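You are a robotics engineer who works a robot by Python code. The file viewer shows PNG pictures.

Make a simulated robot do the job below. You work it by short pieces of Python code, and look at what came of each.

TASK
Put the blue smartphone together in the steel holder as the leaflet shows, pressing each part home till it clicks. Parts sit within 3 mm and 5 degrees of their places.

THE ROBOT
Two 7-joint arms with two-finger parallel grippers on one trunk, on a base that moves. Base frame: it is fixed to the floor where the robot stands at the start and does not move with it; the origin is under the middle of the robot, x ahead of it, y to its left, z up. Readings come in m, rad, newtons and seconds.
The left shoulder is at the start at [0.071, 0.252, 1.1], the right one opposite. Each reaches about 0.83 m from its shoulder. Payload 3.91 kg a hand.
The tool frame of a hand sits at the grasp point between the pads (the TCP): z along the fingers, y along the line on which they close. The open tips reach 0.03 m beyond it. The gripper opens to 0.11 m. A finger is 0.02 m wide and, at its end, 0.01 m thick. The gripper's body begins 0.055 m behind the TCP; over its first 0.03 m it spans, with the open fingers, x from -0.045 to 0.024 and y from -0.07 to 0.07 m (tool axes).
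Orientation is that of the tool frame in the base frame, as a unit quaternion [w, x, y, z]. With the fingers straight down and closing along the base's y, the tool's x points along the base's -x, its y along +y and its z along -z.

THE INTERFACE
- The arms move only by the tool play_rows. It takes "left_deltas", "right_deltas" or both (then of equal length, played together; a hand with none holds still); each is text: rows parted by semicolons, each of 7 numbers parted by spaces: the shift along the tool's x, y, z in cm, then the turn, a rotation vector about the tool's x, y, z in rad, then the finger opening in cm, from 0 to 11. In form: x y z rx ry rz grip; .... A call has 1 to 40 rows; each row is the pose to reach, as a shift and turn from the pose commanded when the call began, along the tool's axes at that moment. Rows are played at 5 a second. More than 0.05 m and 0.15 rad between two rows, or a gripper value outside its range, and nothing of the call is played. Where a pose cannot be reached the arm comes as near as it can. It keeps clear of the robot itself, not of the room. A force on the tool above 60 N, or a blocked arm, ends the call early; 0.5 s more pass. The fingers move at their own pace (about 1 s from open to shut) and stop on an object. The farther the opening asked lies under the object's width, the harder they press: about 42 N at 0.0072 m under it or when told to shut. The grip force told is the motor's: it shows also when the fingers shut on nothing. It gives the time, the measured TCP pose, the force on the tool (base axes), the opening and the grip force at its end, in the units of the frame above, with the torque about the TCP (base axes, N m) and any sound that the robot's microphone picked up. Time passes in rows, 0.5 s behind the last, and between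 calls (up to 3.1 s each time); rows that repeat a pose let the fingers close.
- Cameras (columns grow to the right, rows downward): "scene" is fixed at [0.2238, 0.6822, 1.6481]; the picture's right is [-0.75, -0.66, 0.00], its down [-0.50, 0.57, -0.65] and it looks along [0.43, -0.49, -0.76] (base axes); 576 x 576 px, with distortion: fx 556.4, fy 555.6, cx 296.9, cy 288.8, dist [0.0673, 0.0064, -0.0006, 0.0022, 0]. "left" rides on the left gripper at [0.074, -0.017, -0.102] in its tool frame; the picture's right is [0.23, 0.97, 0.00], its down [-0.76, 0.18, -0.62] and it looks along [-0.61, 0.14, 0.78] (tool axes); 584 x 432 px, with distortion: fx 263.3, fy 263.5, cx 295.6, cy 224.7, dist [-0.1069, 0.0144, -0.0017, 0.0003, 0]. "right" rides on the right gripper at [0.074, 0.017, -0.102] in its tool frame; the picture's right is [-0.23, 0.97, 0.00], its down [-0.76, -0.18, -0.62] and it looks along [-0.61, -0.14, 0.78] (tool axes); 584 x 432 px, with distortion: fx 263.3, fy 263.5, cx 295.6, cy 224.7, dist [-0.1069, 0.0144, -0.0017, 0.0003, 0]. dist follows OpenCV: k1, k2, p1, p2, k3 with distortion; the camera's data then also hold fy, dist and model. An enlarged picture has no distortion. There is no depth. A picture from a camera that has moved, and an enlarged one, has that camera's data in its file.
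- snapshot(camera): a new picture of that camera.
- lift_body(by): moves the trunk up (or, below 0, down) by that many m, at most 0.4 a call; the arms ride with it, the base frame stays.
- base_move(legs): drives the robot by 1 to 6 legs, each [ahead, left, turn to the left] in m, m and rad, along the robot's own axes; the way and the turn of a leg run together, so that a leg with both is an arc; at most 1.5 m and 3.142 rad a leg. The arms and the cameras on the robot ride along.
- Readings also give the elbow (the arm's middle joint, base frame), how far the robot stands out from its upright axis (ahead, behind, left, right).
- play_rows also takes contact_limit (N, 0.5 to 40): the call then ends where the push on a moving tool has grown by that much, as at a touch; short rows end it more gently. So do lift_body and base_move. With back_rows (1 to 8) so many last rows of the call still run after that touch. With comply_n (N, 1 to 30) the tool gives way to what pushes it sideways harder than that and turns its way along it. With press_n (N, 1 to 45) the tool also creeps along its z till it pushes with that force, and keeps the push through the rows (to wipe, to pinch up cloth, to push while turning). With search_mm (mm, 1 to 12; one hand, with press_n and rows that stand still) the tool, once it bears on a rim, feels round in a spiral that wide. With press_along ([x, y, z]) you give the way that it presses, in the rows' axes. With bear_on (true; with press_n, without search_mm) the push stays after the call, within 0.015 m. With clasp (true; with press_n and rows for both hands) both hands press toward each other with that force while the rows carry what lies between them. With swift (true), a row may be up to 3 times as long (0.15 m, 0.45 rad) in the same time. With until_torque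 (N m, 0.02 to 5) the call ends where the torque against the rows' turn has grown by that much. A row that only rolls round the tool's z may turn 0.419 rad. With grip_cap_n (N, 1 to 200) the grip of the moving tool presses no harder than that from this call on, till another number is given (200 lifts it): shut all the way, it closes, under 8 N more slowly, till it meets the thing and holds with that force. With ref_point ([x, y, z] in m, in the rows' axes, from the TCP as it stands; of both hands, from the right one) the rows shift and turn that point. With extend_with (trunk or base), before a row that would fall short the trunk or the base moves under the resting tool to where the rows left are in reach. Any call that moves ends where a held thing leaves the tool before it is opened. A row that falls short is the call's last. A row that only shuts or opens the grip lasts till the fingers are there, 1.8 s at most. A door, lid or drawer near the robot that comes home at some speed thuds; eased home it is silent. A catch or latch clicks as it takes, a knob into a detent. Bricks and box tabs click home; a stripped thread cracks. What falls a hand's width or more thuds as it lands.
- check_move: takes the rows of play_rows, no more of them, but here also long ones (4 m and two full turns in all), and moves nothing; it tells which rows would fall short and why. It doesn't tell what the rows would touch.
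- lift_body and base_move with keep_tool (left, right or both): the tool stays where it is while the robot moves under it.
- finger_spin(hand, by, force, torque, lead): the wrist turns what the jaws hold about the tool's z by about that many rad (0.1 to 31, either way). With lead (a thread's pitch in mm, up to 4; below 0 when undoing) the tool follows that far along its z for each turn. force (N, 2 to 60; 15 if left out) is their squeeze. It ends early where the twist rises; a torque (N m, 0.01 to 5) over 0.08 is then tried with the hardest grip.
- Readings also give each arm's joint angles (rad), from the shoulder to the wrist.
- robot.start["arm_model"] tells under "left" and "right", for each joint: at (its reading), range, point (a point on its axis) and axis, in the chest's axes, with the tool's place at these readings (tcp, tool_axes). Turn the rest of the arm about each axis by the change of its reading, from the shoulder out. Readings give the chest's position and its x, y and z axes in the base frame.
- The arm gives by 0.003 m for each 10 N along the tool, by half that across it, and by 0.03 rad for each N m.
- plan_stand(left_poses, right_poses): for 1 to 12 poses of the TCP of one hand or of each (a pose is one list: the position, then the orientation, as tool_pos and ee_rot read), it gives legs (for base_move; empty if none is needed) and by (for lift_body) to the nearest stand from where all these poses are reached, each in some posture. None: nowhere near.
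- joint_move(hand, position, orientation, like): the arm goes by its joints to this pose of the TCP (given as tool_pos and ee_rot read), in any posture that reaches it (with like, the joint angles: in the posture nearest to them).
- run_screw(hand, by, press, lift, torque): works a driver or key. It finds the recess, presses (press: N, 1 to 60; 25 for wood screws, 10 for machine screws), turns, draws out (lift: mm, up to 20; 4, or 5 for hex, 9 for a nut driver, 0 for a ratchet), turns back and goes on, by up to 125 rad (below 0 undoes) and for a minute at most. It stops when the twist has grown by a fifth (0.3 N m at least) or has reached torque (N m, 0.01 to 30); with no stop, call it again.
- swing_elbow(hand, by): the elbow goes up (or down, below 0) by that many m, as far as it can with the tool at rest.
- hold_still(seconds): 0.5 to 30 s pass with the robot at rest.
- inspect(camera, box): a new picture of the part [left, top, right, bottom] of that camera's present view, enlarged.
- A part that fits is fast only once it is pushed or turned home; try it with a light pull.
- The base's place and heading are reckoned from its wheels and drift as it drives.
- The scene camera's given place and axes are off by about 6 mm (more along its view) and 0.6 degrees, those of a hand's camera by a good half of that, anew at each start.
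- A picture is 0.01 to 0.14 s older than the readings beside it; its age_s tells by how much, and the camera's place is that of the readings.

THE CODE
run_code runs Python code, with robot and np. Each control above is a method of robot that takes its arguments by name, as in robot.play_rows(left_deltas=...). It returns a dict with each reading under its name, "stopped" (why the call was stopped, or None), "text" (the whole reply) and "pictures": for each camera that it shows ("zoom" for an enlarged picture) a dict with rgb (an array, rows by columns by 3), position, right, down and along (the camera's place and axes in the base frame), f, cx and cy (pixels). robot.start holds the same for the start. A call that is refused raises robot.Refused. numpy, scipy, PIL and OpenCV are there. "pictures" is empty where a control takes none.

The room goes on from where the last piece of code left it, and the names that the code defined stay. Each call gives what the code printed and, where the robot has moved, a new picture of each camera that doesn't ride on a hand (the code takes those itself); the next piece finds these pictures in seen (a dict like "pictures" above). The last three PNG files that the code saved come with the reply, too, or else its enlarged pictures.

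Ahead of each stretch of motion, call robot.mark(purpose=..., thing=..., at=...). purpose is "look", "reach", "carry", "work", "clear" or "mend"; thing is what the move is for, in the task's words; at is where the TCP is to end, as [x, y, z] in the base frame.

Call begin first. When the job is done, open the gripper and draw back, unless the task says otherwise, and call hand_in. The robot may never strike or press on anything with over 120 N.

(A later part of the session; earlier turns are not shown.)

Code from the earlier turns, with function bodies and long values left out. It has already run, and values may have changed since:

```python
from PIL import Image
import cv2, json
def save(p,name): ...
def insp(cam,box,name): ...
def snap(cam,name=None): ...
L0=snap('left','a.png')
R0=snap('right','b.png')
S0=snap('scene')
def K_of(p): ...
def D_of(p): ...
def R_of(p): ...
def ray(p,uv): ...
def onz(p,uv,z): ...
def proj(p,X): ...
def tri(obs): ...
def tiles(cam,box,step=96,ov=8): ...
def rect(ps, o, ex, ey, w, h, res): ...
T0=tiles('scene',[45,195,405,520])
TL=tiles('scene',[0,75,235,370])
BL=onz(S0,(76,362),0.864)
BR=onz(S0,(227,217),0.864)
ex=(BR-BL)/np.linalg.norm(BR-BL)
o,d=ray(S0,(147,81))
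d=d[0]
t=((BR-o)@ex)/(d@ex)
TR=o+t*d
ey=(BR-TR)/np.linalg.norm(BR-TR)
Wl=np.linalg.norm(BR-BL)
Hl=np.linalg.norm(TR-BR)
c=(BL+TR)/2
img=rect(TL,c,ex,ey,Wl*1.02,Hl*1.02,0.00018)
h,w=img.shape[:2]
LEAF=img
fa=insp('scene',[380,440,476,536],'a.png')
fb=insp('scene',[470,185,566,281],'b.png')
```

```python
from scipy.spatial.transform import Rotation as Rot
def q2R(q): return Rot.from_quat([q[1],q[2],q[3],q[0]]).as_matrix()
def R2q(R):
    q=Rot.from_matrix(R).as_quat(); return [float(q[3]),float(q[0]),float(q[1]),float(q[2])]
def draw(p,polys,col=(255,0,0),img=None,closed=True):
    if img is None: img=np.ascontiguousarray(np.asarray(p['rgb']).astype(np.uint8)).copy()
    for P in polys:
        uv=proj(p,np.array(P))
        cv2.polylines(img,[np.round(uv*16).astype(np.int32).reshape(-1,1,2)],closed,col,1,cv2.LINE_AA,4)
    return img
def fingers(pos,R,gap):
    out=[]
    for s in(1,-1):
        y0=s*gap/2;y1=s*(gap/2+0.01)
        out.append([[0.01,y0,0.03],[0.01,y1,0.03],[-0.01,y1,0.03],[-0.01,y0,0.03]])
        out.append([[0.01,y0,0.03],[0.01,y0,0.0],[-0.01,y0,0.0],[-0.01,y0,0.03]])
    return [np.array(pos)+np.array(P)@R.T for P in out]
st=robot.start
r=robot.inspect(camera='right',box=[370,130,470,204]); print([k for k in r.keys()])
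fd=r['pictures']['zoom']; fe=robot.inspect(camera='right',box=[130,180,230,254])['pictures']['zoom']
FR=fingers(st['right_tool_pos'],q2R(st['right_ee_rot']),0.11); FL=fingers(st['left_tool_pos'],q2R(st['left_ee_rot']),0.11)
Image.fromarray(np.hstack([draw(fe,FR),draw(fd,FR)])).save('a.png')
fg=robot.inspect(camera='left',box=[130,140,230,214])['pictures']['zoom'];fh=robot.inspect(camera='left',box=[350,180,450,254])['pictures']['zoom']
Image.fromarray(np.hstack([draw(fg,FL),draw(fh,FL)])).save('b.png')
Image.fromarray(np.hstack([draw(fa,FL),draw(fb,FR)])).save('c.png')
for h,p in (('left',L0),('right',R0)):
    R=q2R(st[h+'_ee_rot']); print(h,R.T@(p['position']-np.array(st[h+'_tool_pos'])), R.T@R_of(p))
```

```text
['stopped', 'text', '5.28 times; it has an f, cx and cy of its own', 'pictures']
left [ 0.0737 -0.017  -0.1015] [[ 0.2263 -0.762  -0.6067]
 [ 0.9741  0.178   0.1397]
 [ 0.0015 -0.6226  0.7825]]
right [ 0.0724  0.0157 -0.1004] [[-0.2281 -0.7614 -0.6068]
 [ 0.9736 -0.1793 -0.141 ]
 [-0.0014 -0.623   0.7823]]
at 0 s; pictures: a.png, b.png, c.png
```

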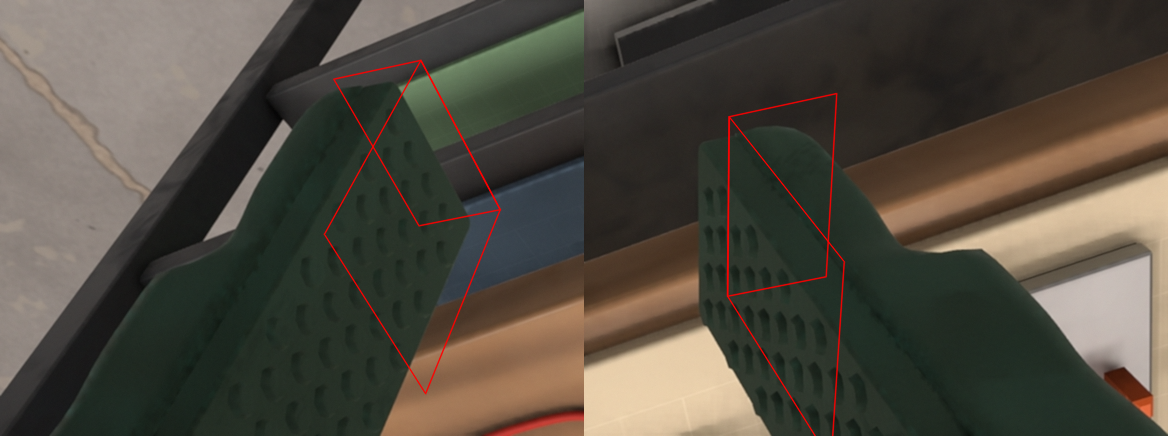

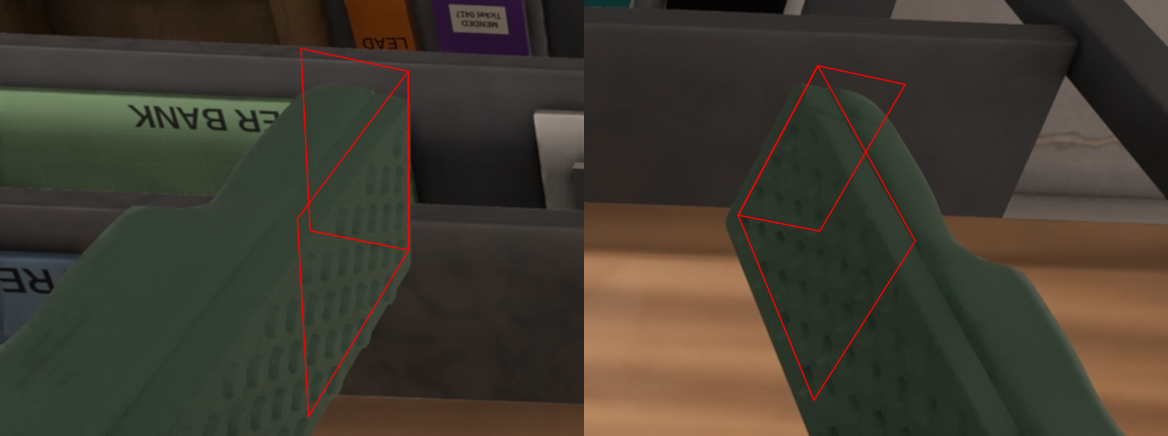

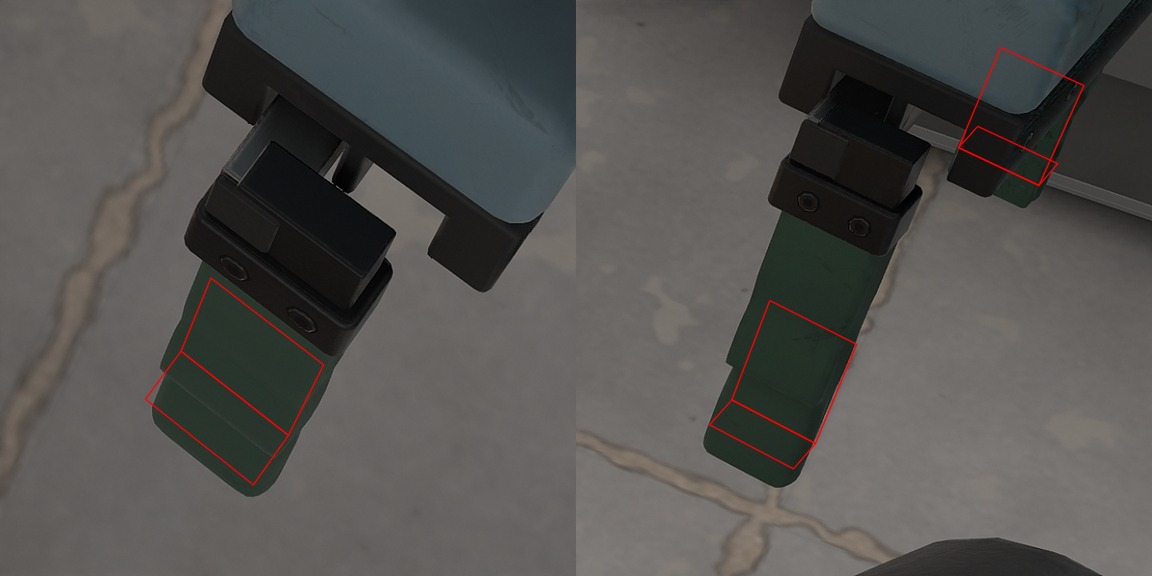

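```python
TH=np.deg2rad(10.6)
ev=np.array([np.cos(TH),np.sin(TH),0]); eu=np.array([np.sin(TH),-np.cos(TH),0]); ez=np.array([0,0,1.])
H0=np.array([0.637,0.281,0])
def uv_of(X): return np.array([(X-H0)@eu,(X-H0)@ev,X[2]])
def px2w(x,y): return np.array([0.68-(y-460)*0.0005,0.28-(x-660)*0.0005,0.878])
parts0=dict(frame=(410,600),ear=(477,451),cam=(479,334),main=(150,325),motor=(716,221),sub=(497,263),spk=(922,357),bat=(885,591),coil=(209,591),flex=(902,191),shield=(845,384),back=(1079,485))
for k,v in parts0.items(): print(k,px2w(*v),uv_of(px2w(*v)))
for uv in [(487,139),(205,570),(400,272)]: print('edge',uv_of(onz(S0,uv,0.862)))
for z in (0.45,0.6): print('stool',z,onz(L0,[(392,137),(378,22),(495,111)],z))
print('shelf fronts', [uv_of(onz(L0,(300,117),z)) for z in (0.15,0.25)],[uv_of(onz(L0,(300,148),z)) for z in (0.4,0.5)])
R00=np.diag([-1.,1,-1])
def Ryaw(deg): return Rot.from_euler('z',TH+np.deg2rad(deg)).as_matrix()@R00
def pose(X,deg,z): return [float(X[0]),float(X[1]),z]+R2q(Ryaw(deg))
yaw=dict(frame=0,ear=70,cam=78,main=0,motor=0,sub=90,spk=60,bat=90,coil=0,flex=90,shield=0,back=0)
ps=[pose(px2w(*parts0[k]),yaw[k],0.905) for k in parts0]
print(robot.plan_stand(right_poses=ps)['text'])
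print(robot.plan_stand(left_poses=ps)['text'])
print(robot.plan_stand(right_poses=[p for p,k in zip(ps,parts0) if k not in('main','coil','frame')],left_poses=[p for p,k in zip(ps,parts0) if k in('main','coil','frame')])['text'])
```

```text
frame [0.61  0.405 0.878] [-0.1269 -0.0037  0.878 ]
ear [0.6845 0.3715 0.878 ] [-0.0802  0.0633  0.878 ]
cam [0.743  0.3705 0.878 ] [-0.0685  0.1207  0.878 ]
main [0.7475 0.535  0.878 ] [-0.2293  0.1553  0.878 ]
motor [0.7995 0.252  0.878 ] [0.0584 0.1544 0.878 ]
sub [0.7785 0.3615 0.878 ] [-0.0531  0.1539  0.878 ]
spk [0.7315 0.149  0.878 ] [0.1471 0.0686 0.878 ]
bat [0.6145 0.1675 0.878 ] [ 0.1074 -0.043   0.878 ]
coil [0.6145 0.5055 0.878 ] [-0.2248  0.0192  0.878 ]
flex [0.8145 0.159  0.878 ] [0.1526 0.152  0.878 ]
shield [0.718  0.1875 0.878 ] [0.1068 0.0624 0.878 ]
back [0.6675 0.0705 0.878 ] [ 0.2125 -0.0087  0.878 ]
edge [ 0.7502 -0.1395  0.862 ]
edge [-0.3576 -0.1287  0.862 ]
edge [ 0.2499 -0.1367  0.862 ]
stool 0.45 [[0.3985 0.7443 0.45  ]
 [0.128  0.5858 0.45  ]
 [0.2362 1.0241 0.45  ]]
stool 0.6 [[0.3591 0.6772 0.6   ]
 [0.1397 0.5487 0.6   ]
 [0.2274 0.9042 0.6   ]]
shelf fronts [array([-0.2188, -0.1081,  0.15  ]), array([-0.2161, -0.1366,  0.25  ])] [array([-0.2175, -0.077 ,  0.4   ]), array([-0.2141, -0.1177,  0.5   ])]
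legs: [[0.225, 0.3, 0.0], [0.0, 0.0, 0.262]]
by: 0.0
legs: [[0.225, 0.0, 0.0]]
by: 0.0
legs: [[0.225, 0.225, 0.0], [0.0, 0.0, 0.262]]
by: 0.0
at 0 s; pictures: scene
```

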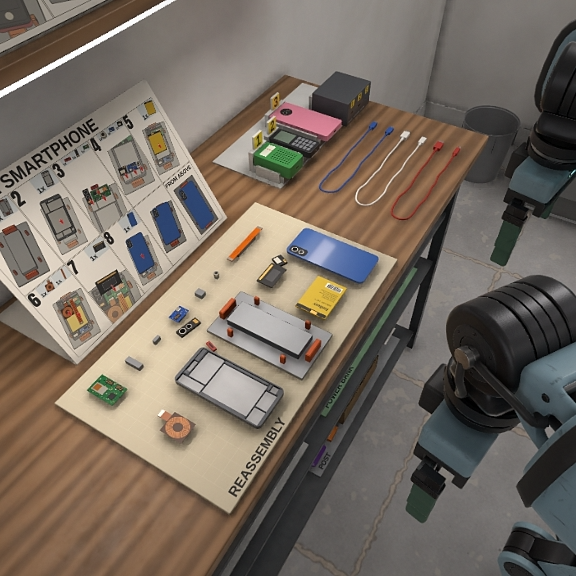

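```python
LOG=[]
def show(r,h='left'):
    global LAST
    LAST=r; LOG.append(r)
    skip=('joint angles','elbow','chest','stands out','trunk travel','robot x')
    o='right' if h=='left' else 'left'
    print(' | '.join(l for l in r['text'].split('\n') if not any(s in l for s in skip) and not l.startswith(o+'_')))
robot.mark(purpose='reach',thing='phone frame',at=[0.61,0.405,0.905])
r=robot.base_move(legs=[[0.195,-0.035,0.18]])
LAST=r;LOG.append(r);print(r['text'])
L1=snap('left','a.png')
```

```text
time_s: 2.0
left_tool_pos: [0.3824, 0.4304, 1.1416]
left_ee_rot: [0.0, -0.092, 0.996, 0.0]
left_wrist_force: [0.6, -0.5, -0.1]
left_wrist_torque: [0.01, 0.03, 0.0]
left_finger_gap: 0.1099
left_gripper_force: 0.0
left_joint angles: [1.117, 2.297, -0.14, 2.222, 2.377, -1.613, 0.389]
left_elbow: [0.0761, 0.475, 1.2945]
right_tool_pos: [0.539, 0.1144, 1.1507]
right_ee_rot: [-0.001, -0.092, 0.996, 0.0]
right_wrist_force: [0.1, -0.4, 0.0]
right_wrist_torque: [-0.02, -0.03, -0.02]
right_finger_gap: 0.11
right_gripper_force: 0.1
right_joint angles: [2.454, -0.012, -1.199, 1.583, -1.18, 1.909, -1.41]
right_elbow: [0.6093, -0.1625, 1.229]
trunk travel left (down, up): [-0.365, 0.15]
robot x, y, heading: [0.1969, -0.0125, 0.181]
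stands out: [0.447, 0.302, 0.583, 0.315]
chest position: [0.2508, -0.0071, 1.1095]
chest axes: [[0.8535, 0.158, -0.4966], [-0.1819, 0.9833, 0.0002], [0.4883, 0.0902, 0.868]]
at 2 s; pictures: scene, a.png
```

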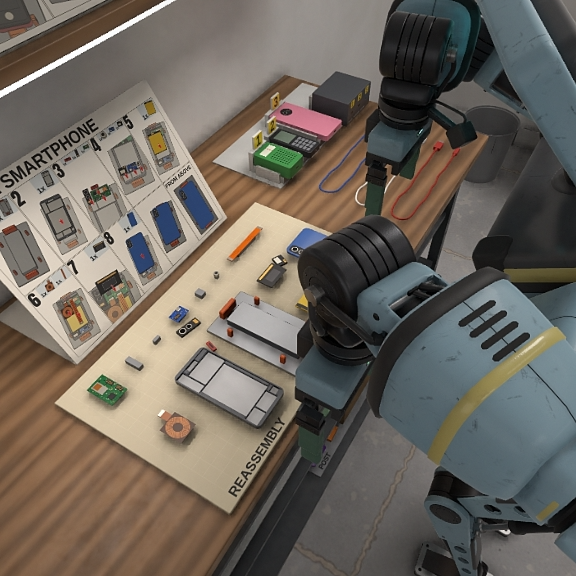

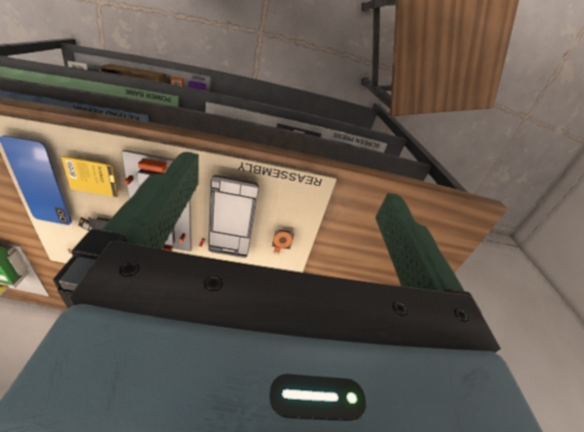

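```python
import time
from scipy.spatial.transform import Slerp
def mosaic(cam,box=None,F=1500.):
    full=snap(cam)
    if cam=='scene':
        sx=sy=96; F=3300.; W=Hh=576
    else: sx,sy=100,74; W,Hh=584,432
    if box is None: box=[0,0,584,310]
    nxs=max(1,int(np.ceil((box[2]-box[0]-sx)/(sx-6)))+1); nys=max(1,int(np.ceil((box[3]-box[1]-sy)/(sy-6)))+1)
    xs=np.linspace(box[0],max(box[0],box[2]-sx),nxs).round().astype(int); ys=np.linspace(box[1],max(box[1],box[3]-sy),nys).round().astype(int)
    ts=[robot.inspect(camera=cam,box=[int(x),int(y),int(x+sx),int(y+sy)])['pictures']['zoom'] for x in xs for y in ys]
    ext=np.array([[(0-t['cx'])/t['f'],(0-t['cy'])/t['f'],(t['rgb'].shape[1]-1-t['cx'])/t['f'],(t['rgb'].shape[0]-1-t['cy'])/t['f']] for t in ts])
    x0,y0,x1,y1=ext[:,0].min(),ext[:,1].min(),ext[:,2].max(),ext[:,3].max()
    cx,cy=round(-x0*F),round(-y0*F); Wm,Hm=int((x1-x0)*F),int((y1-y0)*F)
    acc=np.zeros((Hm,Wm,3),np.float32); wt=np.zeros((Hm,Wm),np.float32)
    for t,e in zip(ts,ext):
        s=F/t['f']; a0=max(0,int(e[0]*F+cx)); b0=max(0,int(e[1]*F+cy)); a1=min(Wm,int(e[2]*F+cx)+1); b1=min(Hm,int(e[3]*F+cy)+1)
        M=np.array([[s,0,cx-s*t['cx']-a0],[0,s,cy-s*t['cy']-b0]])
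        h,w=t['rgb'].shape[:2]
        wm=np.minimum.outer(np.minimum(np.arange(h),np.arange(h)[::-1]),np.minimum(np.arange(w),np.arange(w)[::-1])).astype(np.float32); wm=np.clip(wm-1,0,20)
        ww=cv2.warpAffine(wm,M,(a1-a0,b1-b0))
        acc[b0:b1,a0:a1]+=cv2.warpAffine(np.asarray(t['rgb']).astype(np.float32),M,(a1-a0,b1-b0),flags=cv2.INTER_CUBIC)*ww[...,None]; wt[b0:b1,a0:a1]+=ww
    img=np.clip(acc/np.maximum(wt,1e-6)[...,None],0,255).astype(np.uint8)
    return dict(rgb=img,f=F,cx=cx,cy=cy,position=full['position'],right=full['right'],down=full['down'],along=full['along'],full=full,reading={k:v for k,v in LAST.items() if k not in('pictures','text')})
AM=robot.start['arm_model']
def fk(h,q):
    m=AM[h]; T=np.eye(4)
    for i in range(7):
        R=Rot.from_rotvec(np.array(m['axis'][i])/np.linalg.norm(m['axis'][i])*(q[i]-m['at'][i])).as_matrix(); p=np.array(m['point'][i])
        Ti=np.eye(4);Ti[:3,:3]=R;Ti[:3,3]=p-R@p; T=T@Ti
    return T[:3,:3]@np.array(m['tcp'])+T[:3,3], T[:3,:3]@np.array(m['tool_axes']).T
def fkw(r,h='left'):
    p,R=fk(h,r[h+'_joint angles']); C=np.array(r['chest axes']).T
    return np.array(r['chest position'])+C@p, C@R
t=time.time(); V={}; V[1]=mosaic('left',[0,100,400,300]); print(time.time()-t,V[1]['rgb'].shape)
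R1=snap('right')
for h,p in (('left',L1),('right',R1)):
    R=q2R(LAST[h+'_ee_rot']); print(h,R.T@(p['position']-np.array(LAST[h+'_tool_pos'])),fkw(LAST,h)[0],LAST[h+'_tool_pos'])
save(V[1],'a.png')
CMD={h:[np.array(LAST[h+'_tool_pos']),q2R(LAST[h+'_ee_rot']),11.0] for h in('left','right')}
def path(start,wps,v=0.2,w=0.7,minrows=2,n=None,rad=0.03,wroll=1.6):
    # wps: list of (pos,R,grip); rounded corners, eased ends
    P=[start]+[list(x) for x in wps]
    seg=[]
    for a,b in zip(P[:-1],P[1:]):
        ang=np.linalg.norm(Rot.from_matrix(a[1].T@b[1]).as_rotvec())
        seg.append(max(np.linalg.norm(b[0]-a[0])/v,ang/w,1e-3))
    tt=np.r_[0,np.cumsum(seg)]; T=tt[-1]
    sl=Slerp(tt,Rot.from_matrix([p[1] for p in P])); pos=np.array([p[0] for p in P]); g=np.array([p[2] for p in P])
    lin=lambda s: np.array([np.interp(s,tt,pos[:,k]) for k in range(3)])
    def at(s):
        for i in range(1,len(P)-1):
            la=np.linalg.norm(pos[i]-pos[i-1]);lb=np.linalg.norm(pos[i+1]-pos[i])
            da=seg[i-1]*min(0.45,rad/max(la,1e-6));db=seg[i]*min(0.45,rad/max(lb,1e-6))
            if tt[i]-da<s<tt[i]+db:
                x=s-(tt[i]-da)
                k=x/(2*da) if abs(db-da)<1e-9 else (-da+np.sqrt(da*da+(db-da)*x))/(db-da)
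                return (1-k)**2*lin(tt[i]-da)+2*k*(1-k)*pos[i]+k*k*lin(tt[i]+db)
        return lin(s)
    if n is None: n=max(minrows,int(np.ceil(T/0.2+2)))
    wt=np.minimum(1,np.minimum(np.arange(n)+1,n-np.arange(n))/3.0); ss=np.cumsum(wt)/wt.sum()*T; ss[-1]=T
    return [(at(s),sl(min(s,T)).as_matrix(),float(np.interp(s,tt,g))) for s in ss]
def rows(start,ps):
    out=[]
    for p,R,g in ps:
        d=start[1].T@(p-start[0])*100; rv=Rot.from_matrix(start[1].T@R).as_rotvec()
        out.append('%.4f %.4f %.4f %.5f %.5f %.5f %.3f'%(*d,*rv,g))
    return '; '.join(out)
def W(u,v,z): return H0+u*eu+v*ev+z*ez
for k in parts0:
    X=px2w(*parts0[k]); X[2]=0.9
    for yw in (0,90,-90):
        t=robot.check_move(left_deltas=rows(CMD['left'],[(W(0,0,0.97),Ryaw(0),5),(X,Ryaw(yw),5)]))['text']
        print(k,yw,t[:150].replace('\n',' '))
```

```text
10.700262784957886 (1433, 2627, 3)
left [ 0.0733 -0.0156 -0.1016] [0.3836 0.4312 1.1409] [0.3824, 0.4304, 1.1416]
right [ 0.0764  0.0163 -0.1018] [0.5395 0.1141 1.1505] [0.539, 0.1144, 1.1507]
frame 0 every row is in reach
frame 90 every row is in reach
frame -90 every row is in reach
ear 0 every row is in reach
ear 90 every row is in reach
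ear -90 every row is in reach
cam 0 every row is in reach
cam 90 every row is in reach
cam -90 every row is in reach
main 0 every row is in reach
main 90 every row is in reach
main -90 every row is in reach
motor 0 left hand would fall short: row 2 (row 2: joint 2 at its end (1 is at the shoulder); short by 0.08 m and 0.0 rad; another posture of the arm reaches t
motor 90 left hand would fall short: row 2 (row 2: joint 2 at its end (1 is at the shoulder); short by 0.08 m and 0.698 rad; another posture of the arm reaches
motor -90 left hand would fall short: row 2 (row 2: joint 2 at its end (1 is at the shoulder); short by 0.08 m and 0.698 rad; another posture of the arm reaches
sub 0 every row is in reach
sub 90 every row is in reach
sub -90 every row is in reach
spk 0 left hand would fall short: row 2 (row 2: joint 2 at its end (1 is at the shoulder); short by 0.092 m and 0.0 rad; another posture of the arm reaches 
spk 90 left hand would fall short: row 2 (row 2: joint 2 at its end (1 is at the shoulder); short by 0.092 m and 0.803 rad; another posture of the arm reache
spk -90 left hand would fall short: row 2 (row 2: joint 2 at its end (1 is at the shoulder); short by 0.092 m and 0.82 rad; another posture of the arm reaches
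bat 0 left hand would fall short: row 2 (row 2: joint 2 at its end (1 is at the shoulder); short by 0.007 m and 0.0 rad; another posture of the arm reaches 
bat 90 left hand would fall short: row 2 (row 2: joint 2 at its end (1 is at the shoulder); short by 0.007 m and 0.052 rad; another posture of the arm reache
bat -90 left hand would fall short: row 2 (row 2: joint 2 at its end (1 is at the shoulder); short by 0.007 m and 0.07 rad; another posture of the arm reaches
coil 0 every row is in reach
coil 90 every row is in reach
coil -90 every row is in reach
flex 0 left hand would fall short: row 2 (row 2: joint 2 at its end (1 is at the shoulder); short by 0.143 m and 0.0 rad; another posture of the arm reaches 
flex 90 left hand would fall short: row 2 (row 2: joint 2 at its end (1 is at the shoulder); short by 0.144 m and 0.995 rad; another posture of the arm reache
flex -90 left hand would fall short: row 2 (row 2: joint 2 at its end (1 is at the shoulder); short by 0.144 m and 0.995 rad; another posture of the arm reache
shield 0 left hand would fall short: row 2 (row 2: joint 2 at its end (1 is at the shoulder); short by 0.052 m and 0.0 rad; another posture of the arm reaches 
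shield 90 left hand would fall short: row 2 (row 2: joint 2 at its end (1 is at the shoulder); short by 0.053 m and 0.576 rad; another posture of the arm reache
shield -90 left hand would fall short: row 2 (row 2: joint 2 at its end (1 is at the shoulder); short by 0.052 m and 0.576 rad; another posture of the arm reache
back 0 left hand would fall short: row 2 (row 2: joint 2 at its end (1 is at the shoulder); short by 0.131 m and 0.0 rad; another posture of the arm reaches 
back 90 left hand would fall short: row 2 (row 2: joint 2 at its end (1 is at the shoulder); short by 0.131 m and 0.89 rad; another posture of the arm reaches
back -90 left hand would fall short: row 2 (row 2: joint 2 at its end (1 is at the shoulder); short by 0.13 m and 0.908 rad; another posture of the arm reaches
at 2 s; pictures: scene
```

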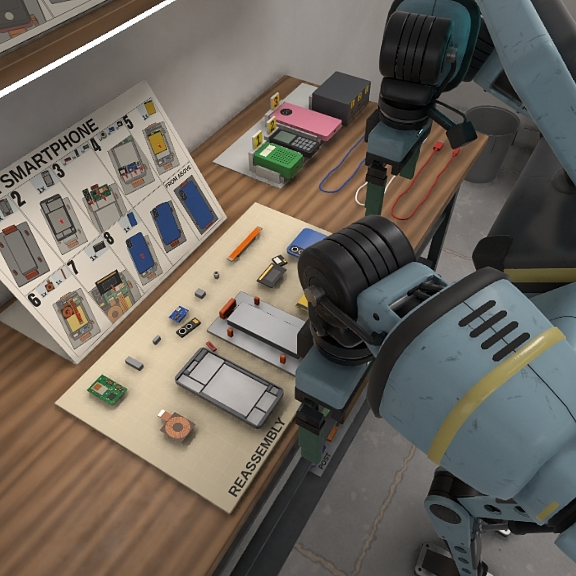

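```python
from scipy.optimize import least_squares
def elbow(h,q):
    m=AM[h]; T=np.eye(4)
    for i in range(3):
        R=Rot.from_rotvec(np.array(m['axis'][i])*(q[i]-m['at'][i])).as_matrix(); p=np.array(m['point'][i])
        Ti=np.eye(4);Ti[:3,:3]=R;Ti[:3,3]=p-R@p; T=T@Ti
    return T[:3,:3]@np.array(m['point'][3])+T[:3,3]
def ik(h,X,R,q0,ze=1.22):
    C=np.array(LAST['chest axes']).T; c=np.array(LAST['chest position']); rg=np.array(AM[h]['range'])
    def f(q):
        p,Rr=fk(h,q)
        return np.r_[(c+C@p-X)*10,Rot.from_matrix((C@Rr).T@R).as_rotvec(),0.1*((c+C@elbow(h,q))[2]-ze)]
    s=least_squares(f,np.clip(q0,rg[:,0]+1e-3,rg[:,1]-1e-3),bounds=(rg[:,0],rg[:,1]))
    return s.x,np.linalg.norm(s.fun[:6]),uv_of(c+C@elbow(h,s.x))
rng=np.random.default_rng(0); sols=[]
for i in range(40):
    rg=np.array(AM['left']['range']); q,e,el=ik('left',W(0,0,0.92),Ryaw(0),rng.uniform(rg[:,0],rg[:,1]))
    if e<1e-3 and not any(np.abs(q-s).max()<0.1 for s in sols): sols.append(q); print(q,el)
```

```text
[-0.5266  2.4507  0.9225  1.9195 -1.2728  1.1765 -2.102 ] [-0.2329 -0.1701  1.22  ]
[ 2.6147  0.6909 -2.2191  1.9195 -1.2732  1.1765 -2.102 ] [-0.2329 -0.1701  1.22  ]
[ 2.6147  0.6908 -2.2195  1.9197  1.8684 -1.176   1.0396] [-0.2329 -0.1701  1.22  ]
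[-0.5266  2.4508  0.922   1.9197  1.8687 -1.176   1.0396] [-0.2329 -0.1701  1.22  ]
at 2 s; pictures: none, as the robot has not moved
```

```python
for k in parts0:
    X=px2w(*parts0[k]); X[2]=0.91
    for ze in (1.12,1.2):
        q,e,el=ik('left',X,Ryaw(0),sols[2],ze); print(k,q.round(2),round(e,4),el.round(2))
print(ik('left',W(0,0,0.92),Ryaw(45),sols[2])[0])
print('right')
for k in ['motor','spk','bat','flex','shield','back','sub',None]:
    X=px2w(*parts0[k]) if k else W(0,0,0); X[2]=0.91
    q,e,el=ik('right',X,Ryaw(0),np.array(LAST['right_joint angles']),1.15); print(k,q.round(2),round(e,4),el.round(2))
```

```text
frame [ 2.24  1.11 -1.75  1.91  1.62 -1.5   0.79] 0.0 [-0.32 -0.24  1.12]
frame [ 2.71  0.98 -2.38  1.91  1.81 -1.22  0.75] 0.0 [-0.3  -0.24  1.2 ]
ear [ 2.19  0.86 -1.72  1.64  1.63 -1.5   0.77] 0.0 [-0.27 -0.18  1.12]
ear [ 2.56  0.75 -2.26  1.64  1.9  -1.21  0.72] 0.0 [-0.25 -0.17  1.2 ]
cam [ 2.18  0.7  -1.72  1.36  1.66 -1.5   0.65] 0.0 [-0.23 -0.14  1.12]
cam [ 2.51  0.57 -2.31  1.36  2.05 -1.19  0.56] 0.0 [-0.2  -0.14  1.2 ]
main [ 2.19  0.75 -1.8   0.92  1.73 -1.49  0.15] 0.0 [-0.25 -0.15  1.12]
main [ 2.48  0.6  -2.57  0.92  2.33 -1.23  0.02] 0.0 [-0.21 -0.14  1.18]
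motor [ 2.17  0.35 -1.72  1.1   1.69 -1.49  0.74] 0.0 [-0.13 -0.09  1.12]
motor [ 2.46  0.2  -2.37  1.1   2.28 -1.18  0.6 ] 0.0 [-0.09 -0.1   1.2 ]
sub [ 2.18  0.57 -1.73  1.16  1.68 -1.49  0.58] 0.0 [-0.19 -0.12  1.12]
sub [ 2.49  0.42 -2.4   1.16  2.21 -1.18  0.45] 0.0 [-0.16 -0.12  1.2 ]
spk [ 2.16  0.32 -1.68  1.45  1.65 -1.5   1.13] 0.0 [-0.12 -0.09  1.12]
spk [ 2.45  0.23 -2.1   1.45  1.99 -1.2   1.05] 0.0 [-0.09 -0.1   1.2 ]
bat [ 2.17  0.56 -1.66  1.99  1.61 -1.5   1.42] 0.0 [-0.19 -0.12  1.12]
bat [ 2.47  0.49 -2.01  1.99  1.79 -1.22  1.39] 0.0 [-0.17 -0.13  1.2 ]
coil [ 2.27  1.2  -1.81  1.68  1.63 -1.5   0.48] 0.0 [-0.34 -0.27  1.12]
coil [ 2.8   1.04 -2.55  1.68  1.89 -1.21  0.42] 0.0 [-0.32 -0.26  1.2 ]
flex [ 2.17  0.12 -1.74  0.93  1.72 -1.49  0.81] 0.0 [-0.05 -0.08  1.12]
flex [ 2.47 -0.08 -2.52  0.93  2.54 -1.16  0.59] 0.0 [ 0.  -0.1  1.2]
shield [ 2.17  0.44 -1.68  1.55  1.64 -1.5   1.11] 0.0 [-0.15 -0.1   1.12]
shield [ 2.45  0.35 -2.1   1.55  1.95 -1.2   1.04] 0.0 [-0.13 -0.11  1.2 ]
back [ 2.16  0.23 -1.65  1.65  1.63 -1.5   1.42] 0.0 [-0.09 -0.08  1.12]
back [ 2.43  0.16 -1.98  1.65  1.9  -1.21  1.36] 0.0 [-0.07 -0.1   1.2 ]
[ 2.6147  0.6908 -2.2195  1.9197  1.8684 -1.176   1.825 ]
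right
motor [ 2.08 -0.4  -1.57  0.43 -1.6   1.31 -2.31] 0.2924 [ 0.31 -0.12  1.1 ]
spk [ 2.27 -0.09 -1.88  1.09 -1.26  1.38 -2.03] 0.0 [ 0.41 -0.09  1.15]
bat [ 2.26 -0.08 -1.76  1.47 -1.38  1.39 -1.63] 0.0 [ 0.41 -0.09  1.15]
flex [ 2.1  -0.4  -1.6   0.21 -1.54  1.55 -2.53] 0.0225 [ 0.31 -0.12  1.1 ]
shield [ 2.28 -0.22 -1.92  0.95 -1.18  1.37 -2.05] 0.0 [ 0.36 -0.1   1.15]
back [ 2.26  0.21 -1.78  1.65 -1.42  1.39 -1.74] 0.0 [ 0.51 -0.09  1.15]
sub [ 2.03 -0.4  -1.57  0.62 -1.69  0.95 -2.1 ] 0.7082 [ 0.31 -0.12  1.08]
None [ 2.09 -0.4  -1.57  0.89 -1.58  1.48 -1.85] 0.0995 [ 0.31 -0.12  1.1 ]
at 2 s; pictures: none, as the robot has not moved
```

```python
robot.mark(purpose='reach',thing='phone frame',at=[0.61,0.405,0.905])
X=W(-0.115,0.0,1.01)
r=robot.joint_move(hand='left',position=X.tolist(),orientation=R2q(Ryaw(0)),like=[2.45,1.11,-1.65,1.91,1.62,-1.6,0.79])
LAST=r;LOG.append(r);print(r['text']); print(X)
CMD['left']=[X,Ryaw(0),11.0]
V[2]=mosaic('left',[0,0,500,300]); V[2]['cmd']=[np.copy(x) for x in CMD['left']]
save(V[2]['full'],'a.png')
Image.fromarray(rect(V[2],W(-0.08,0.04,0.88),eu,-ev,0.40,0.30,0.0003)).save('b.png')
```

```text
time_s: 5.3
left_tool_pos: [0.6163, 0.3932, 1.0107]
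left_ee_rot: [-0.001, -0.094, 0.996, -0.002]
left_wrist_force: [0.5, -0.5, -0.3]
left_wrist_torque: [0.01, 0.0, 0.0]
left_finger_gap: 0.1099
left_gripper_force: 0.1
left_joint angles: [2.33, 1.051, -1.581, 1.847, 1.744, -1.728, 0.815]
left_elbow: [0.3515, 0.5456, 1.1466]
right_tool_pos: [0.5388, 0.1146, 1.1507]
right_ee_rot: [-0.001, -0.092, 0.996, 0.0]
right_wrist_force: [0.0, -0.2, 0.3]
right_wrist_torque: [0.02, 0.01, -0.04]
right_finger_gap: 0.11
right_gripper_force: 0.2
right_joint angles: [2.447, -0.014, -1.196, 1.585, -1.183, 1.911, -1.408]
right_elbow: [0.6098, -0.1636, 1.2275]
trunk travel left (down, up): [-0.365, 0.15]
robot x, y, heading: [0.1973, -0.0125, 0.181]
stands out: [0.539, 0.302, 0.594, 0.314]
chest position: [0.2493, -0.0063, 1.1113]
chest axes: [[0.8543, 0.1582, -0.4952], [-0.1821, 0.9833, 0.0], [0.4869, 0.0902, 0.8688]]
[0.6158 0.394  1.01  ]
at 5 s; pictures: scene, a.png, b.png
```

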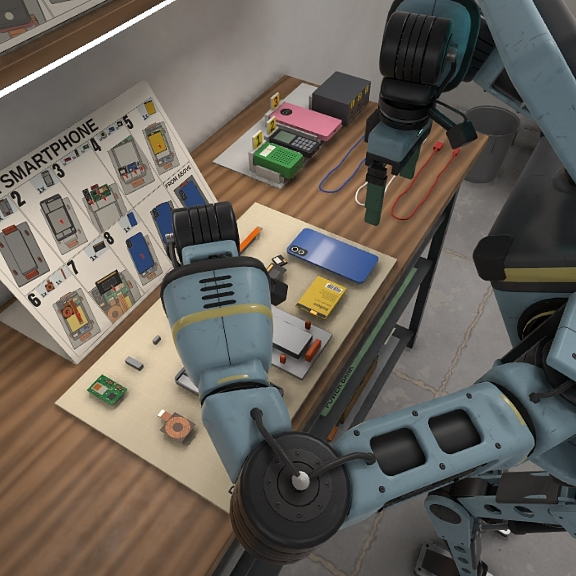

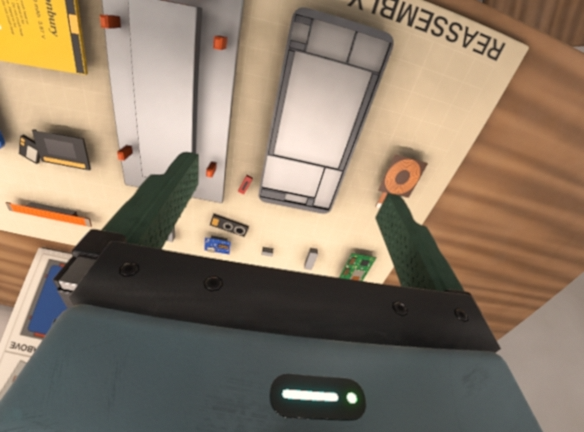

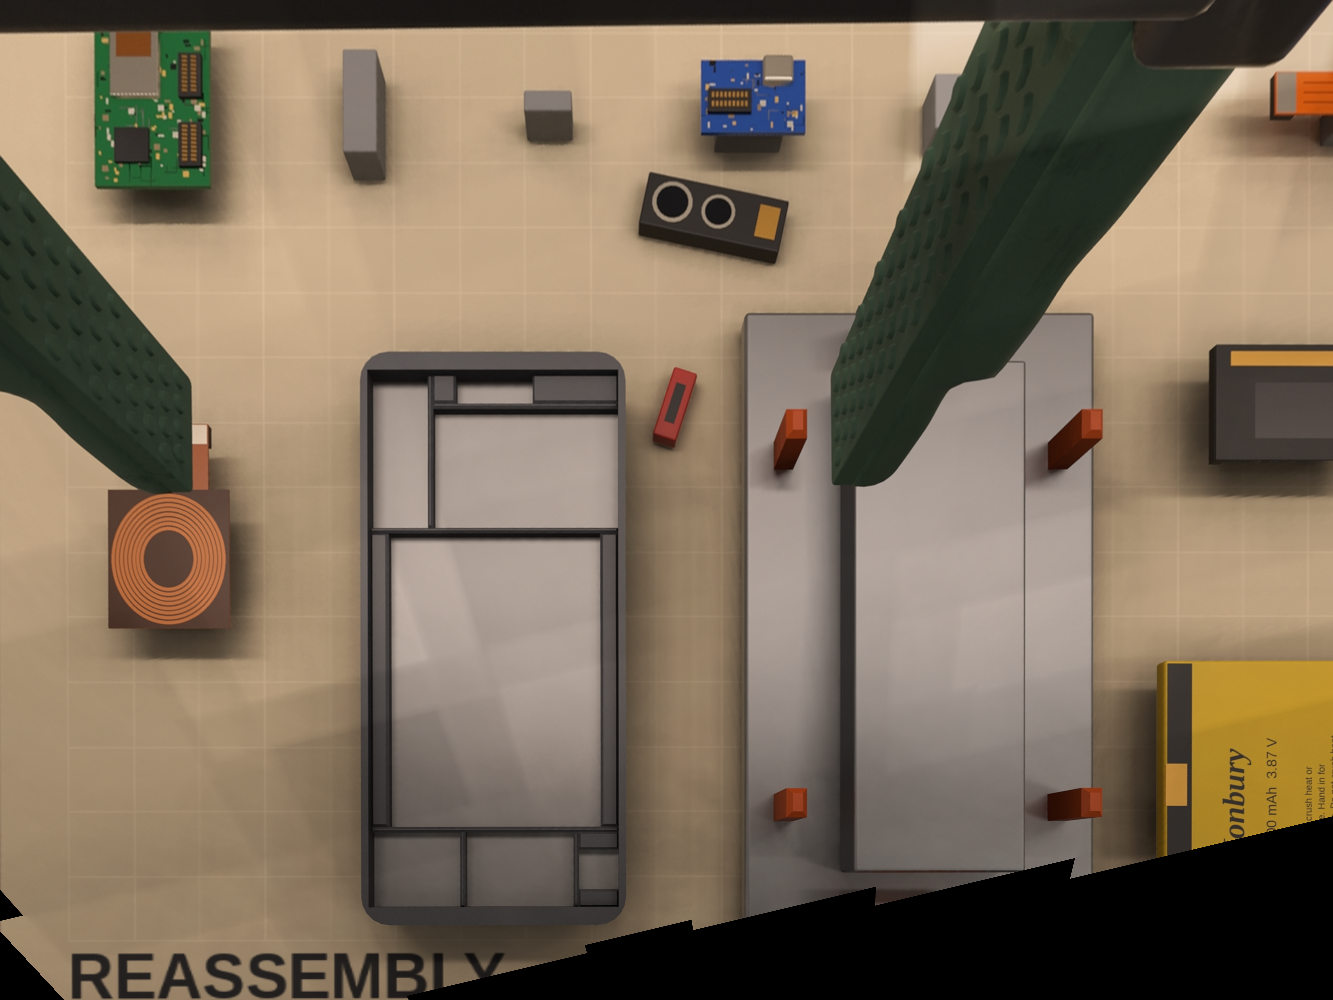

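```python
from scipy.ndimage import map_coordinates, gaussian_filter1d, gaussian_filter
PITCH=0.02
def withpose(p,pos,R):
    q=dict(p); q['position']=np.array(pos); q['right'],q['down'],q['along']=R[:,0].copy(),R[:,1].copy(),R[:,2].copy(); return q
# mat frame M : base = Mo + MR @ x
MR=np.c_[eu,ev,ez]; Mo=W(-0.002,-0.0025,0.875)
def toM(p): return withpose(p,MR.T@(np.array(p['position'])-Mo),MR.T@R_of(p))
EX,EY,EZ=np.eye(3)
def top(p,u,v,z,w,h,res): return rect(p,[u,v,z],EX,-EY,w,h,res)
def gridobs(p,srch=0.003,res=0.0002,thr=1.5):
    w,h=0.56,0.32; cu,cv_=0.0,0.05
    im=top(p,cu,cv_,0,w,h,res).astype(np.float32); g=im.mean(2)
    ok=(g>90)&(im[...,0]-im[...,2]>18)&(im[...,0]-im[...,2]<85)&(im[...,1]-im[...,2]>10)
    obs=[]; k=int(srch/res)+6; L=int(0.004/res)
    for ax in (0,1):
        G=g if ax==0 else g.T; O=ok if ax==0 else ok.T
        A=[(i-13)*PITCH for i in range(27)] if ax==0 else [(j-4.5)*PITCH for j in range(15)]
        B=[(j/2-4.25)*PITCH for j in range(28)] if ax==0 else [(i/2-12.75)*PITCH for i in range(52)]
        for a in A:
            for b in B:
                u,v=(a,b) if ax==0 else (b,a)
                x=(u-cu)/res+g.shape[1]/2; y=-(v-cv_)/res+g.shape[0]/2
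                c,r_=(x,y) if ax==0 else (y,x); ci,ri=int(round(c)),int(round(r_))
                if ci-k<0 or ci+k+1>G.shape[1] or not O[ri-L:ri+L,ci-k:ci+k+1].all(): continue
                pr=G[ri-L:ri+L,ci-k:ci+k+1].mean(0); s=gaussian_filter1d(pr,1.3)
                rd=s[5:-5]-(s[:-10]+s[10:])/2; m=int(np.argmax(rd))
                if m==0 or m==len(rd)-1 or rd[m]<thr or abs(s[m]-s[m+10])>1.5*rd[m]: continue
                d=0.5*(rd[m-1]-rd[m+1])/(rd[m-1]-2*rd[m]+rd[m+1]); off=(ci-k+5+m+d-c)*res
                obs.append((ax,a,u+off,v) if ax==0 else (ax,a,u,v-off))
    obs=np.array(obs)
    return obs[:,0].astype(int),obs[:,1],proj(p,np.c_[obs[:,2:],np.zeros(len(obs))])
def perturb(p,x): return withpose(p,p['position']+x[:3],Rot.from_rotvec(x[3:]).as_matrix()@R_of(p))
def fitgrid(p,srchs=(0.005,0.0015,0.0008),vb=True):
    for s in srchs:
        ax,a,uv=gridobs(p,s)
        def f(x):
            X=onz(perturb(p,x),uv,0.0); return (X[np.arange(len(a)),ax]-a)*1000
        so=least_squares(f,np.zeros(6),loss='soft_l1',f_scale=0.1,x_scale=0.001)
        p=perturb(p,so.x)
    if vb: print('grid',len(a),'med',np.median(np.abs(so.fun)).round(3),'pos',p['position'])
    return p
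t=time.time()
VM={}; VM[2]=fitgrid(toM(V[2])); print(toM(V[2])['position'],Rot.from_matrix(R_of(toM(V[2])).T@R_of(VM[2])).as_rotvec(),time.time()-t)
def merge(ts,F):
    ext=np.array([[(0-t['cx'])/t['f'],(0-t['cy'])/t['f'],(t['rgb'].shape[1]-1-t['cx'])/t['f'],(t['rgb'].shape[0]-1-t['cy'])/t['f']] for t in ts])
    x0,y0,x1,y1=ext[:,0].min(),ext[:,1].min(),ext[:,2].max(),ext[:,3].max()
    cx,cy=round(-x0*F),round(-y0*F); Wm,Hm=int((x1-x0)*F),int((y1-y0)*F)
    acc=np.zeros((Hm,Wm,3),np.float32); wt=np.zeros((Hm,Wm),np.float32)
    for t in ts:
        s=F/t['f']; M=np.array([[s,0,cx-s*t['cx']],[0,s,cy-s*t['cy']]]); h,w=t['rgb'].shape[:2]
        wm=np.clip(np.minimum.outer(np.minimum(np.arange(h),np.arange(h)[::-1]),np.minimum(np.arange(w),np.arange(w)[::-1])).astype(np.float32)-1,0,20)
        ww=cv2.warpAffine(wm,M,(Wm,Hm)); acc+=cv2.warpAffine(np.asarray(t['rgb']).astype(np.float32),M,(Wm,Hm),flags=cv2.INTER_CUBIC)*ww[...,None]; wt+=ww
    q={k:ts[0][k] for k in('position','right','down','along')}; q.update(rgb=np.clip(acc/np.maximum(wt,1e-6)[...,None],0,255).astype(np.uint8),f=F,cx=cx,cy=cy); return q
SC0=merge(T0,3300.)
def gridlines(img,u0,v0,res,col=(255,0,0)):
    img=img.copy();h,w=img.shape[:2]
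    for i in range(27):
        for j in range(15):
            cv2.circle(img,(int(round(((i-13)*PITCH-u0)/res+w/2)),int(round(-((j-4.5)*PITCH-v0)/res+h/2))),1,col,-1)
    return img
for nm,p in (('a',toM(SC0)),('b',toM(V[1])),('c',VM[2])):
    Image.fromarray(gridlines(top(p,0,0.05,0,0.6,0.38,0.0005),0,0.05,0.0005)).save(nm+'.png')
```

```text
grid 437 med 0.188 pos [-0.0932 -0.0705  0.2373]
[-0.0949 -0.0706  0.2373] [-0.0035  0.0021 -0.0008] 1.6702699661254883
at 5 s; pictures: a.png, b.png, c.png
```

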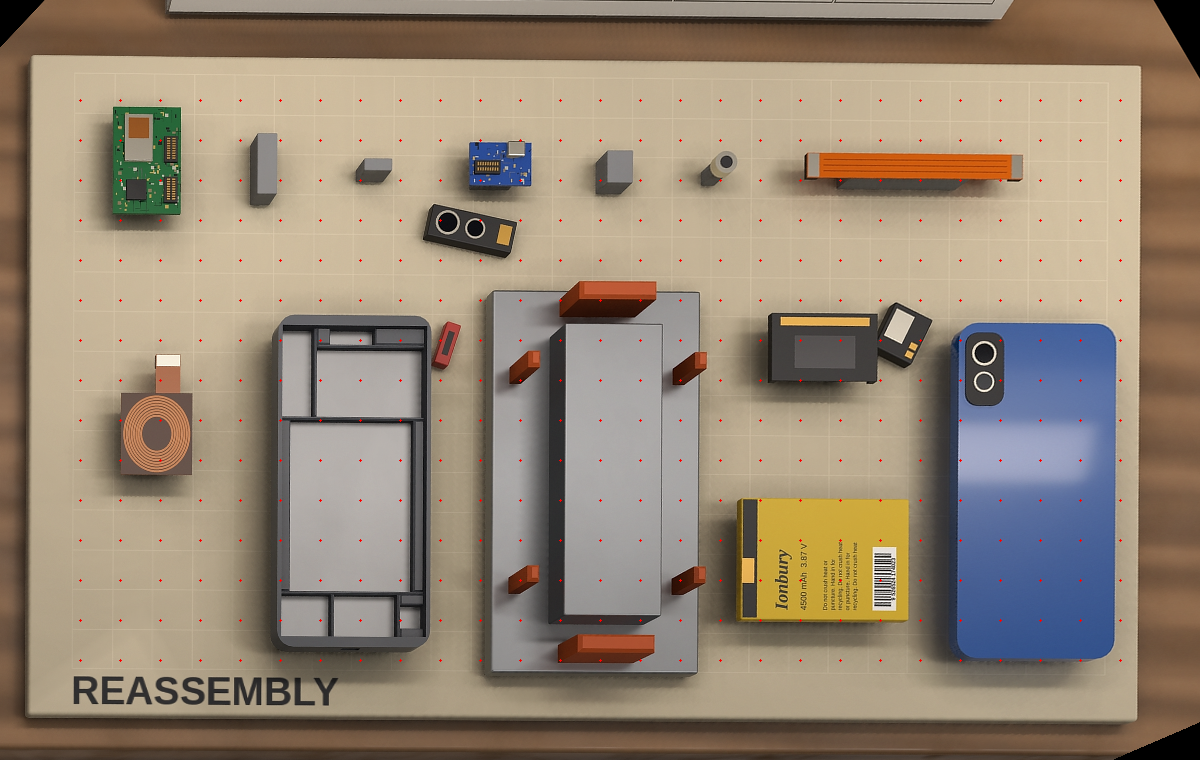

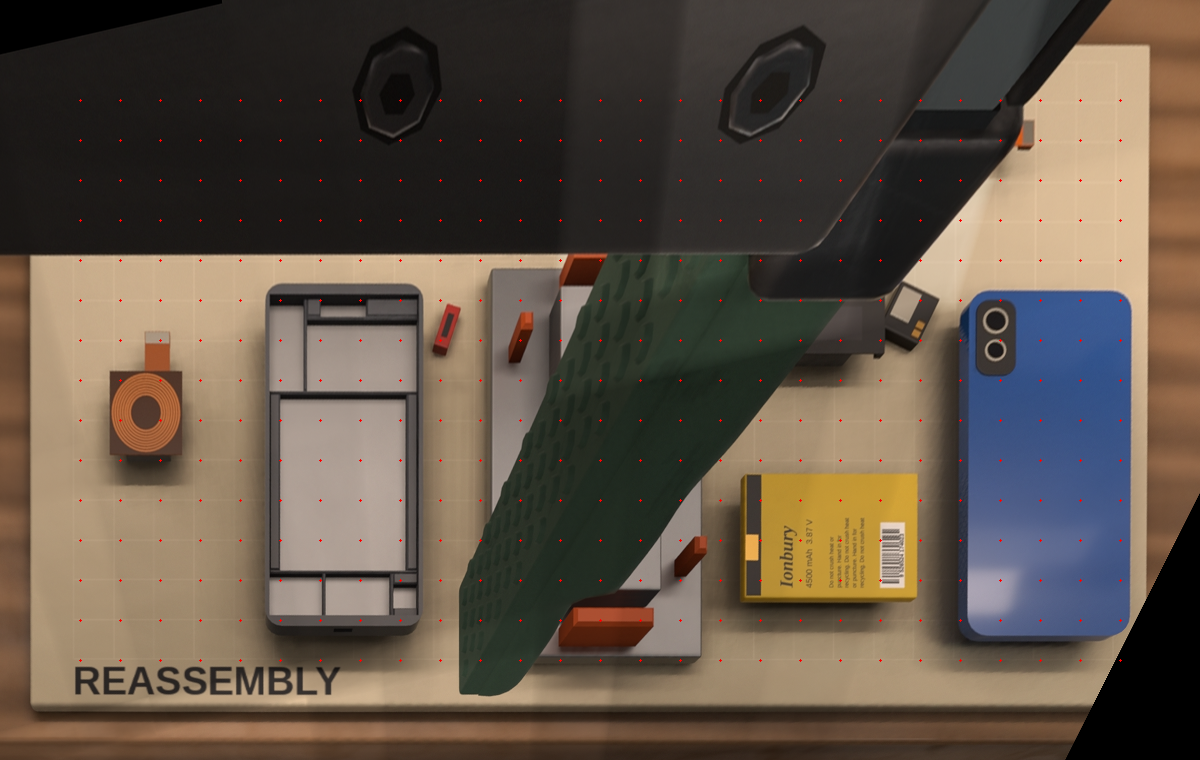

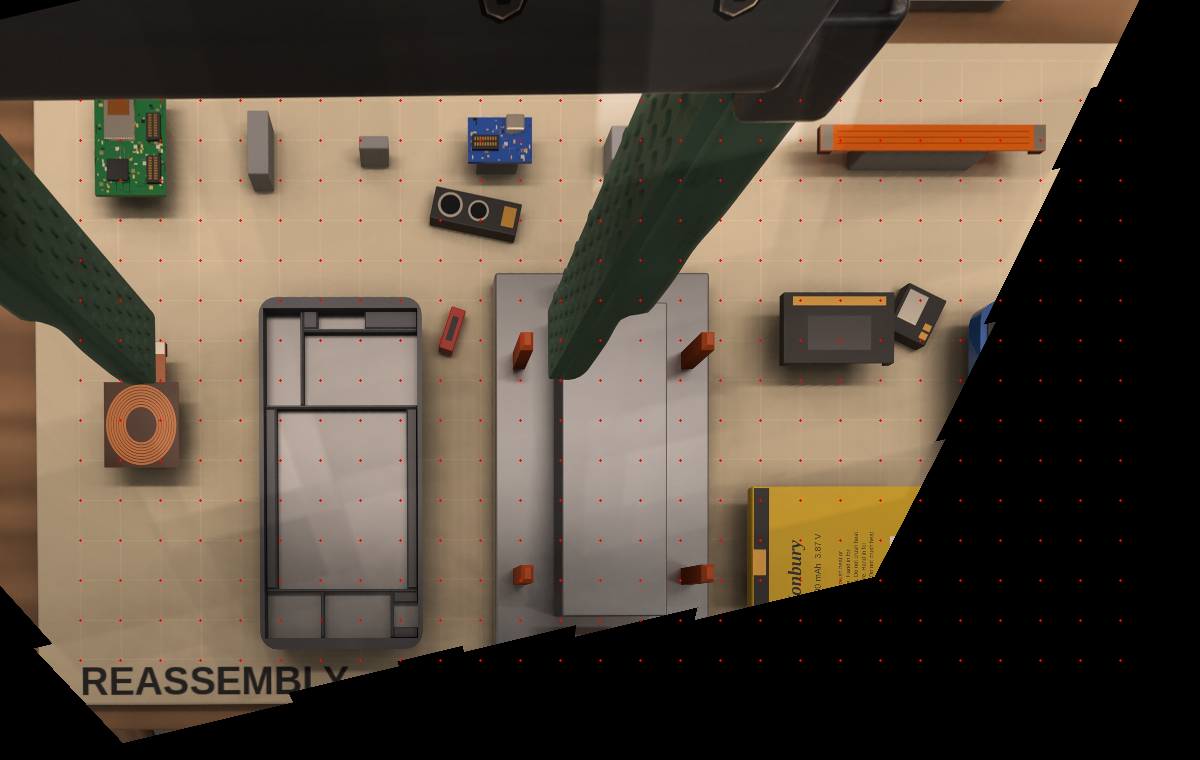

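```python
GU=np.array([(i-13)*PITCH for i in range(27)]); GV=np.array([(j-4.5)*PITCH for j in range(16)])
def gridobs(p,srch=0.003,res=0.0002,thr=1.5):
    w,h=0.56,0.34; cu,cv_=0.0,0.06
    im=top(p,cu,cv_,0,w,h,res).astype(np.float32); g=im.mean(2); ib=cv2.blur(im,(3,3))
    ok=(ib.mean(2)>70)&(ib[...,0]-ib[...,2]>18)&(ib[...,0]-ib[...,2]<85)&(ib[...,1]-ib[...,2]>0.10*ib[...,1])
    obs=[]; k=int(srch/res)+6; L=int(0.004/res)
    for ax in (0,1):
        G=g if ax==0 else g.T; O=ok if ax==0 else ok.T
        A=GU if ax==0 else GV
        B=[(j/2-4.25)*PITCH for j in range(30)] if ax==0 else [(i/2-12.75)*PITCH for i in range(52)]
        for ia,a in enumerate(A):
            for b in B:
                u,v=(a,b) if ax==0 else (b,a)
                x=(u-cu)/res+g.shape[1]/2; y=-(v-cv_)/res+g.shape[0]/2
                c,r_=(x,y) if ax==0 else (y,x); ci,ri=int(round(c)),int(round(r_))
                if ci-k<0 or ci+k+1>G.shape[1] or not O[ri-L:ri+L,ci-k:ci+k+1].all(): continue
                pr=G[ri-L:ri+L,ci-k:ci+k+1].mean(0); s=gaussian_filter1d(pr,1.3)
                rd=s[5:-5]-(s[:-10]+s[10:])/2; m=int(np.argmax(rd))
                if m==0 or m==len(rd)-1 or rd[m]<thr or abs(s[m]-s[m+10])>1.5*rd[m]: continue
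                d=0.5*(rd[m-1]-rd[m+1])/(rd[m-1]-2*rd[m]+rd[m+1]); off=(ci-k+5+m+d-c)*res
                obs.append((ax,ia,u+off,v) if ax==0 else (ax,27+ia,u,v-off))
    obs=np.array(obs)
    return obs[:,0].astype(int),obs[:,1].astype(int),proj(p,np.c_[obs[:,2:],np.zeros(len(obs))])
def fitgrid(p,srchs=(0.004,0.0012,0.0008),vb=True):
    for s in srchs:
        ax,ia,uv=gridobs(p,s); a=np.r_[GU,GV][ia]
        def f(x):
            X=onz(perturb(p,x),uv,0.0); return (X[np.arange(len(a)),ax]-a)*1000
        so=least_squares(f,np.zeros(6),loss='soft_l1',f_scale=0.05,x_scale=0.001)
        p=perturb(p,so.x)
    p['gobs']=(ax,ia,uv)
    if vb: print('grid',len(a),'med',np.median(np.abs(so.fun)).round(3),'pos',p['position'])
    return p
s0=toM(SC0)
src=np.array([[75,72],[1108,82],[1104,674],[71,668]],float); Xs=np.c_[(src[:,0]-600)*0.0005,0.05-(src[:,1]-380)*0.0005,np.zeros(4)]
uv=proj(s0,Xs); tgt=np.array([[-.26,.21],[.26,.21],[.26,-.09],[-.26,-.09]])
so=least_squares(lambda x:np.r_[(onz(perturb(s0,x),uv,0)[:,:2]-tgt).ravel()*1000,x*30],np.zeros(6))
VM[0]=fitgrid(perturb(s0,so.x)); VM[1]=fitgrid(toM(V[1])); VM[2]=fitgrid(VM[2])
def jointgrid(keys):
    global GU,GV
    nom=np.r_[[(i-13)*PITCH for i in range(27)],[(j-4.5)*PITCH for j in range(16)]]
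    def f(x):
        a=nom+x[:43]; out=[x[:43]*1000*0.1]
        for n,k in enumerate(keys):
            ax,ia,uv=VM[k]['gobs']; X=onz(perturb(VM[k],x[43+6*n:49+6*n]),uv,0.0); out.append((X[np.arange(len(ia)),ax]-a[ia])*1000)
        return np.concatenate(out)
    so=least_squares(f,np.r_[np.r_[GU,GV]-nom,np.zeros(6*len(keys))],loss='soft_l1',f_scale=0.05,x_scale=0.001)
    a=nom+so.x[:43]; GU,GV=a[:27],a[27:]
    print((so.x[:27]*1000).round(2),(so.x[27:43]*1000).round(2),np.median(np.abs(so.fun[43:])))
    for n,k in enumerate(keys): VM[k]=perturb(VM[k],so.x[43+6*n:49+6*n])
jointgrid([0,1,2])
for k in (0,1,2): VM[k]=fitgrid(VM[k],(0.0008,))
jointgrid([0,1,2])
for k,p in ((0,SC0),(1,V[1]),(2,V[2])):
    q=toM(p); print(k,VM[k]['position'],q['position'],Rot.from_matrix(R_of(VM[k])@R_of(q).T).as_rotvec())
```

```text
grid 763 med 0.139 pos [-0.4641 -0.3333  0.7747]
grid 357 med 0.161 pos [-0.1704 -0.2956  0.3675]
grid 467 med 0.183 pos [-0.093  -0.0705  0.2374]
[-0.3  -0.05 -0.21 -0.1  -0.03 -0.18  0.03 -0.24  0.01 -0.16 -0.03  0.06 -0.07  0.17 -0.08  0.16 -0.04  0.05  0.12 -0.01  0.22 -0.04  0.19  0.04  0.15  0.21
  0.11] [ 1.38  0.96  1.    0.59  0.63  0.64  0.19  0.22 -0.17 -0.17 -0.59 -0.59 -0.97 -0.95 -1.35 -1.34] 0.021019339292271955
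grid 771 med 0.022 pos [-0.4699 -0.3239  0.7721]
grid 358 med 0.024 pos [-0.173  -0.2915  0.3693]
grid 501 med 0.019 pos [-0.0946 -0.0683  0.2377]
[-0.29 -0.04 -0.21 -0.11 -0.04 -0.18  0.03 -0.23  0.01 -0.16 -0.03  0.05 -0.07  0.17 -0.08  0.16 -0.03  0.05  0.12 -0.01  0.21 -0.04  0.19  0.04  0.15  0.21
  0.1 ] [ 1.39  0.97  1.    0.59  0.63  0.64  0.19  0.22 -0.17 -0.17 -0.6  -0.59 -0.97 -0.95 -1.36 -1.34] 0.021229112904960767
0 [-0.4699 -0.3239  0.772 ] [-0.4684 -0.3298  0.7731] [-0.0019 -0.0081  0.0038]
1 [-0.173  -0.2915  0.3693] [-0.1761 -0.2936  0.3682] [-0.0044 -0.0006  0.0005]
2 [-0.0946 -0.0683  0.2377] [-0.0949 -0.0706  0.2373] [-0.0045 -0.0019 -0.0012]
at 5 s; pictures: none, as the robot has not moved
```

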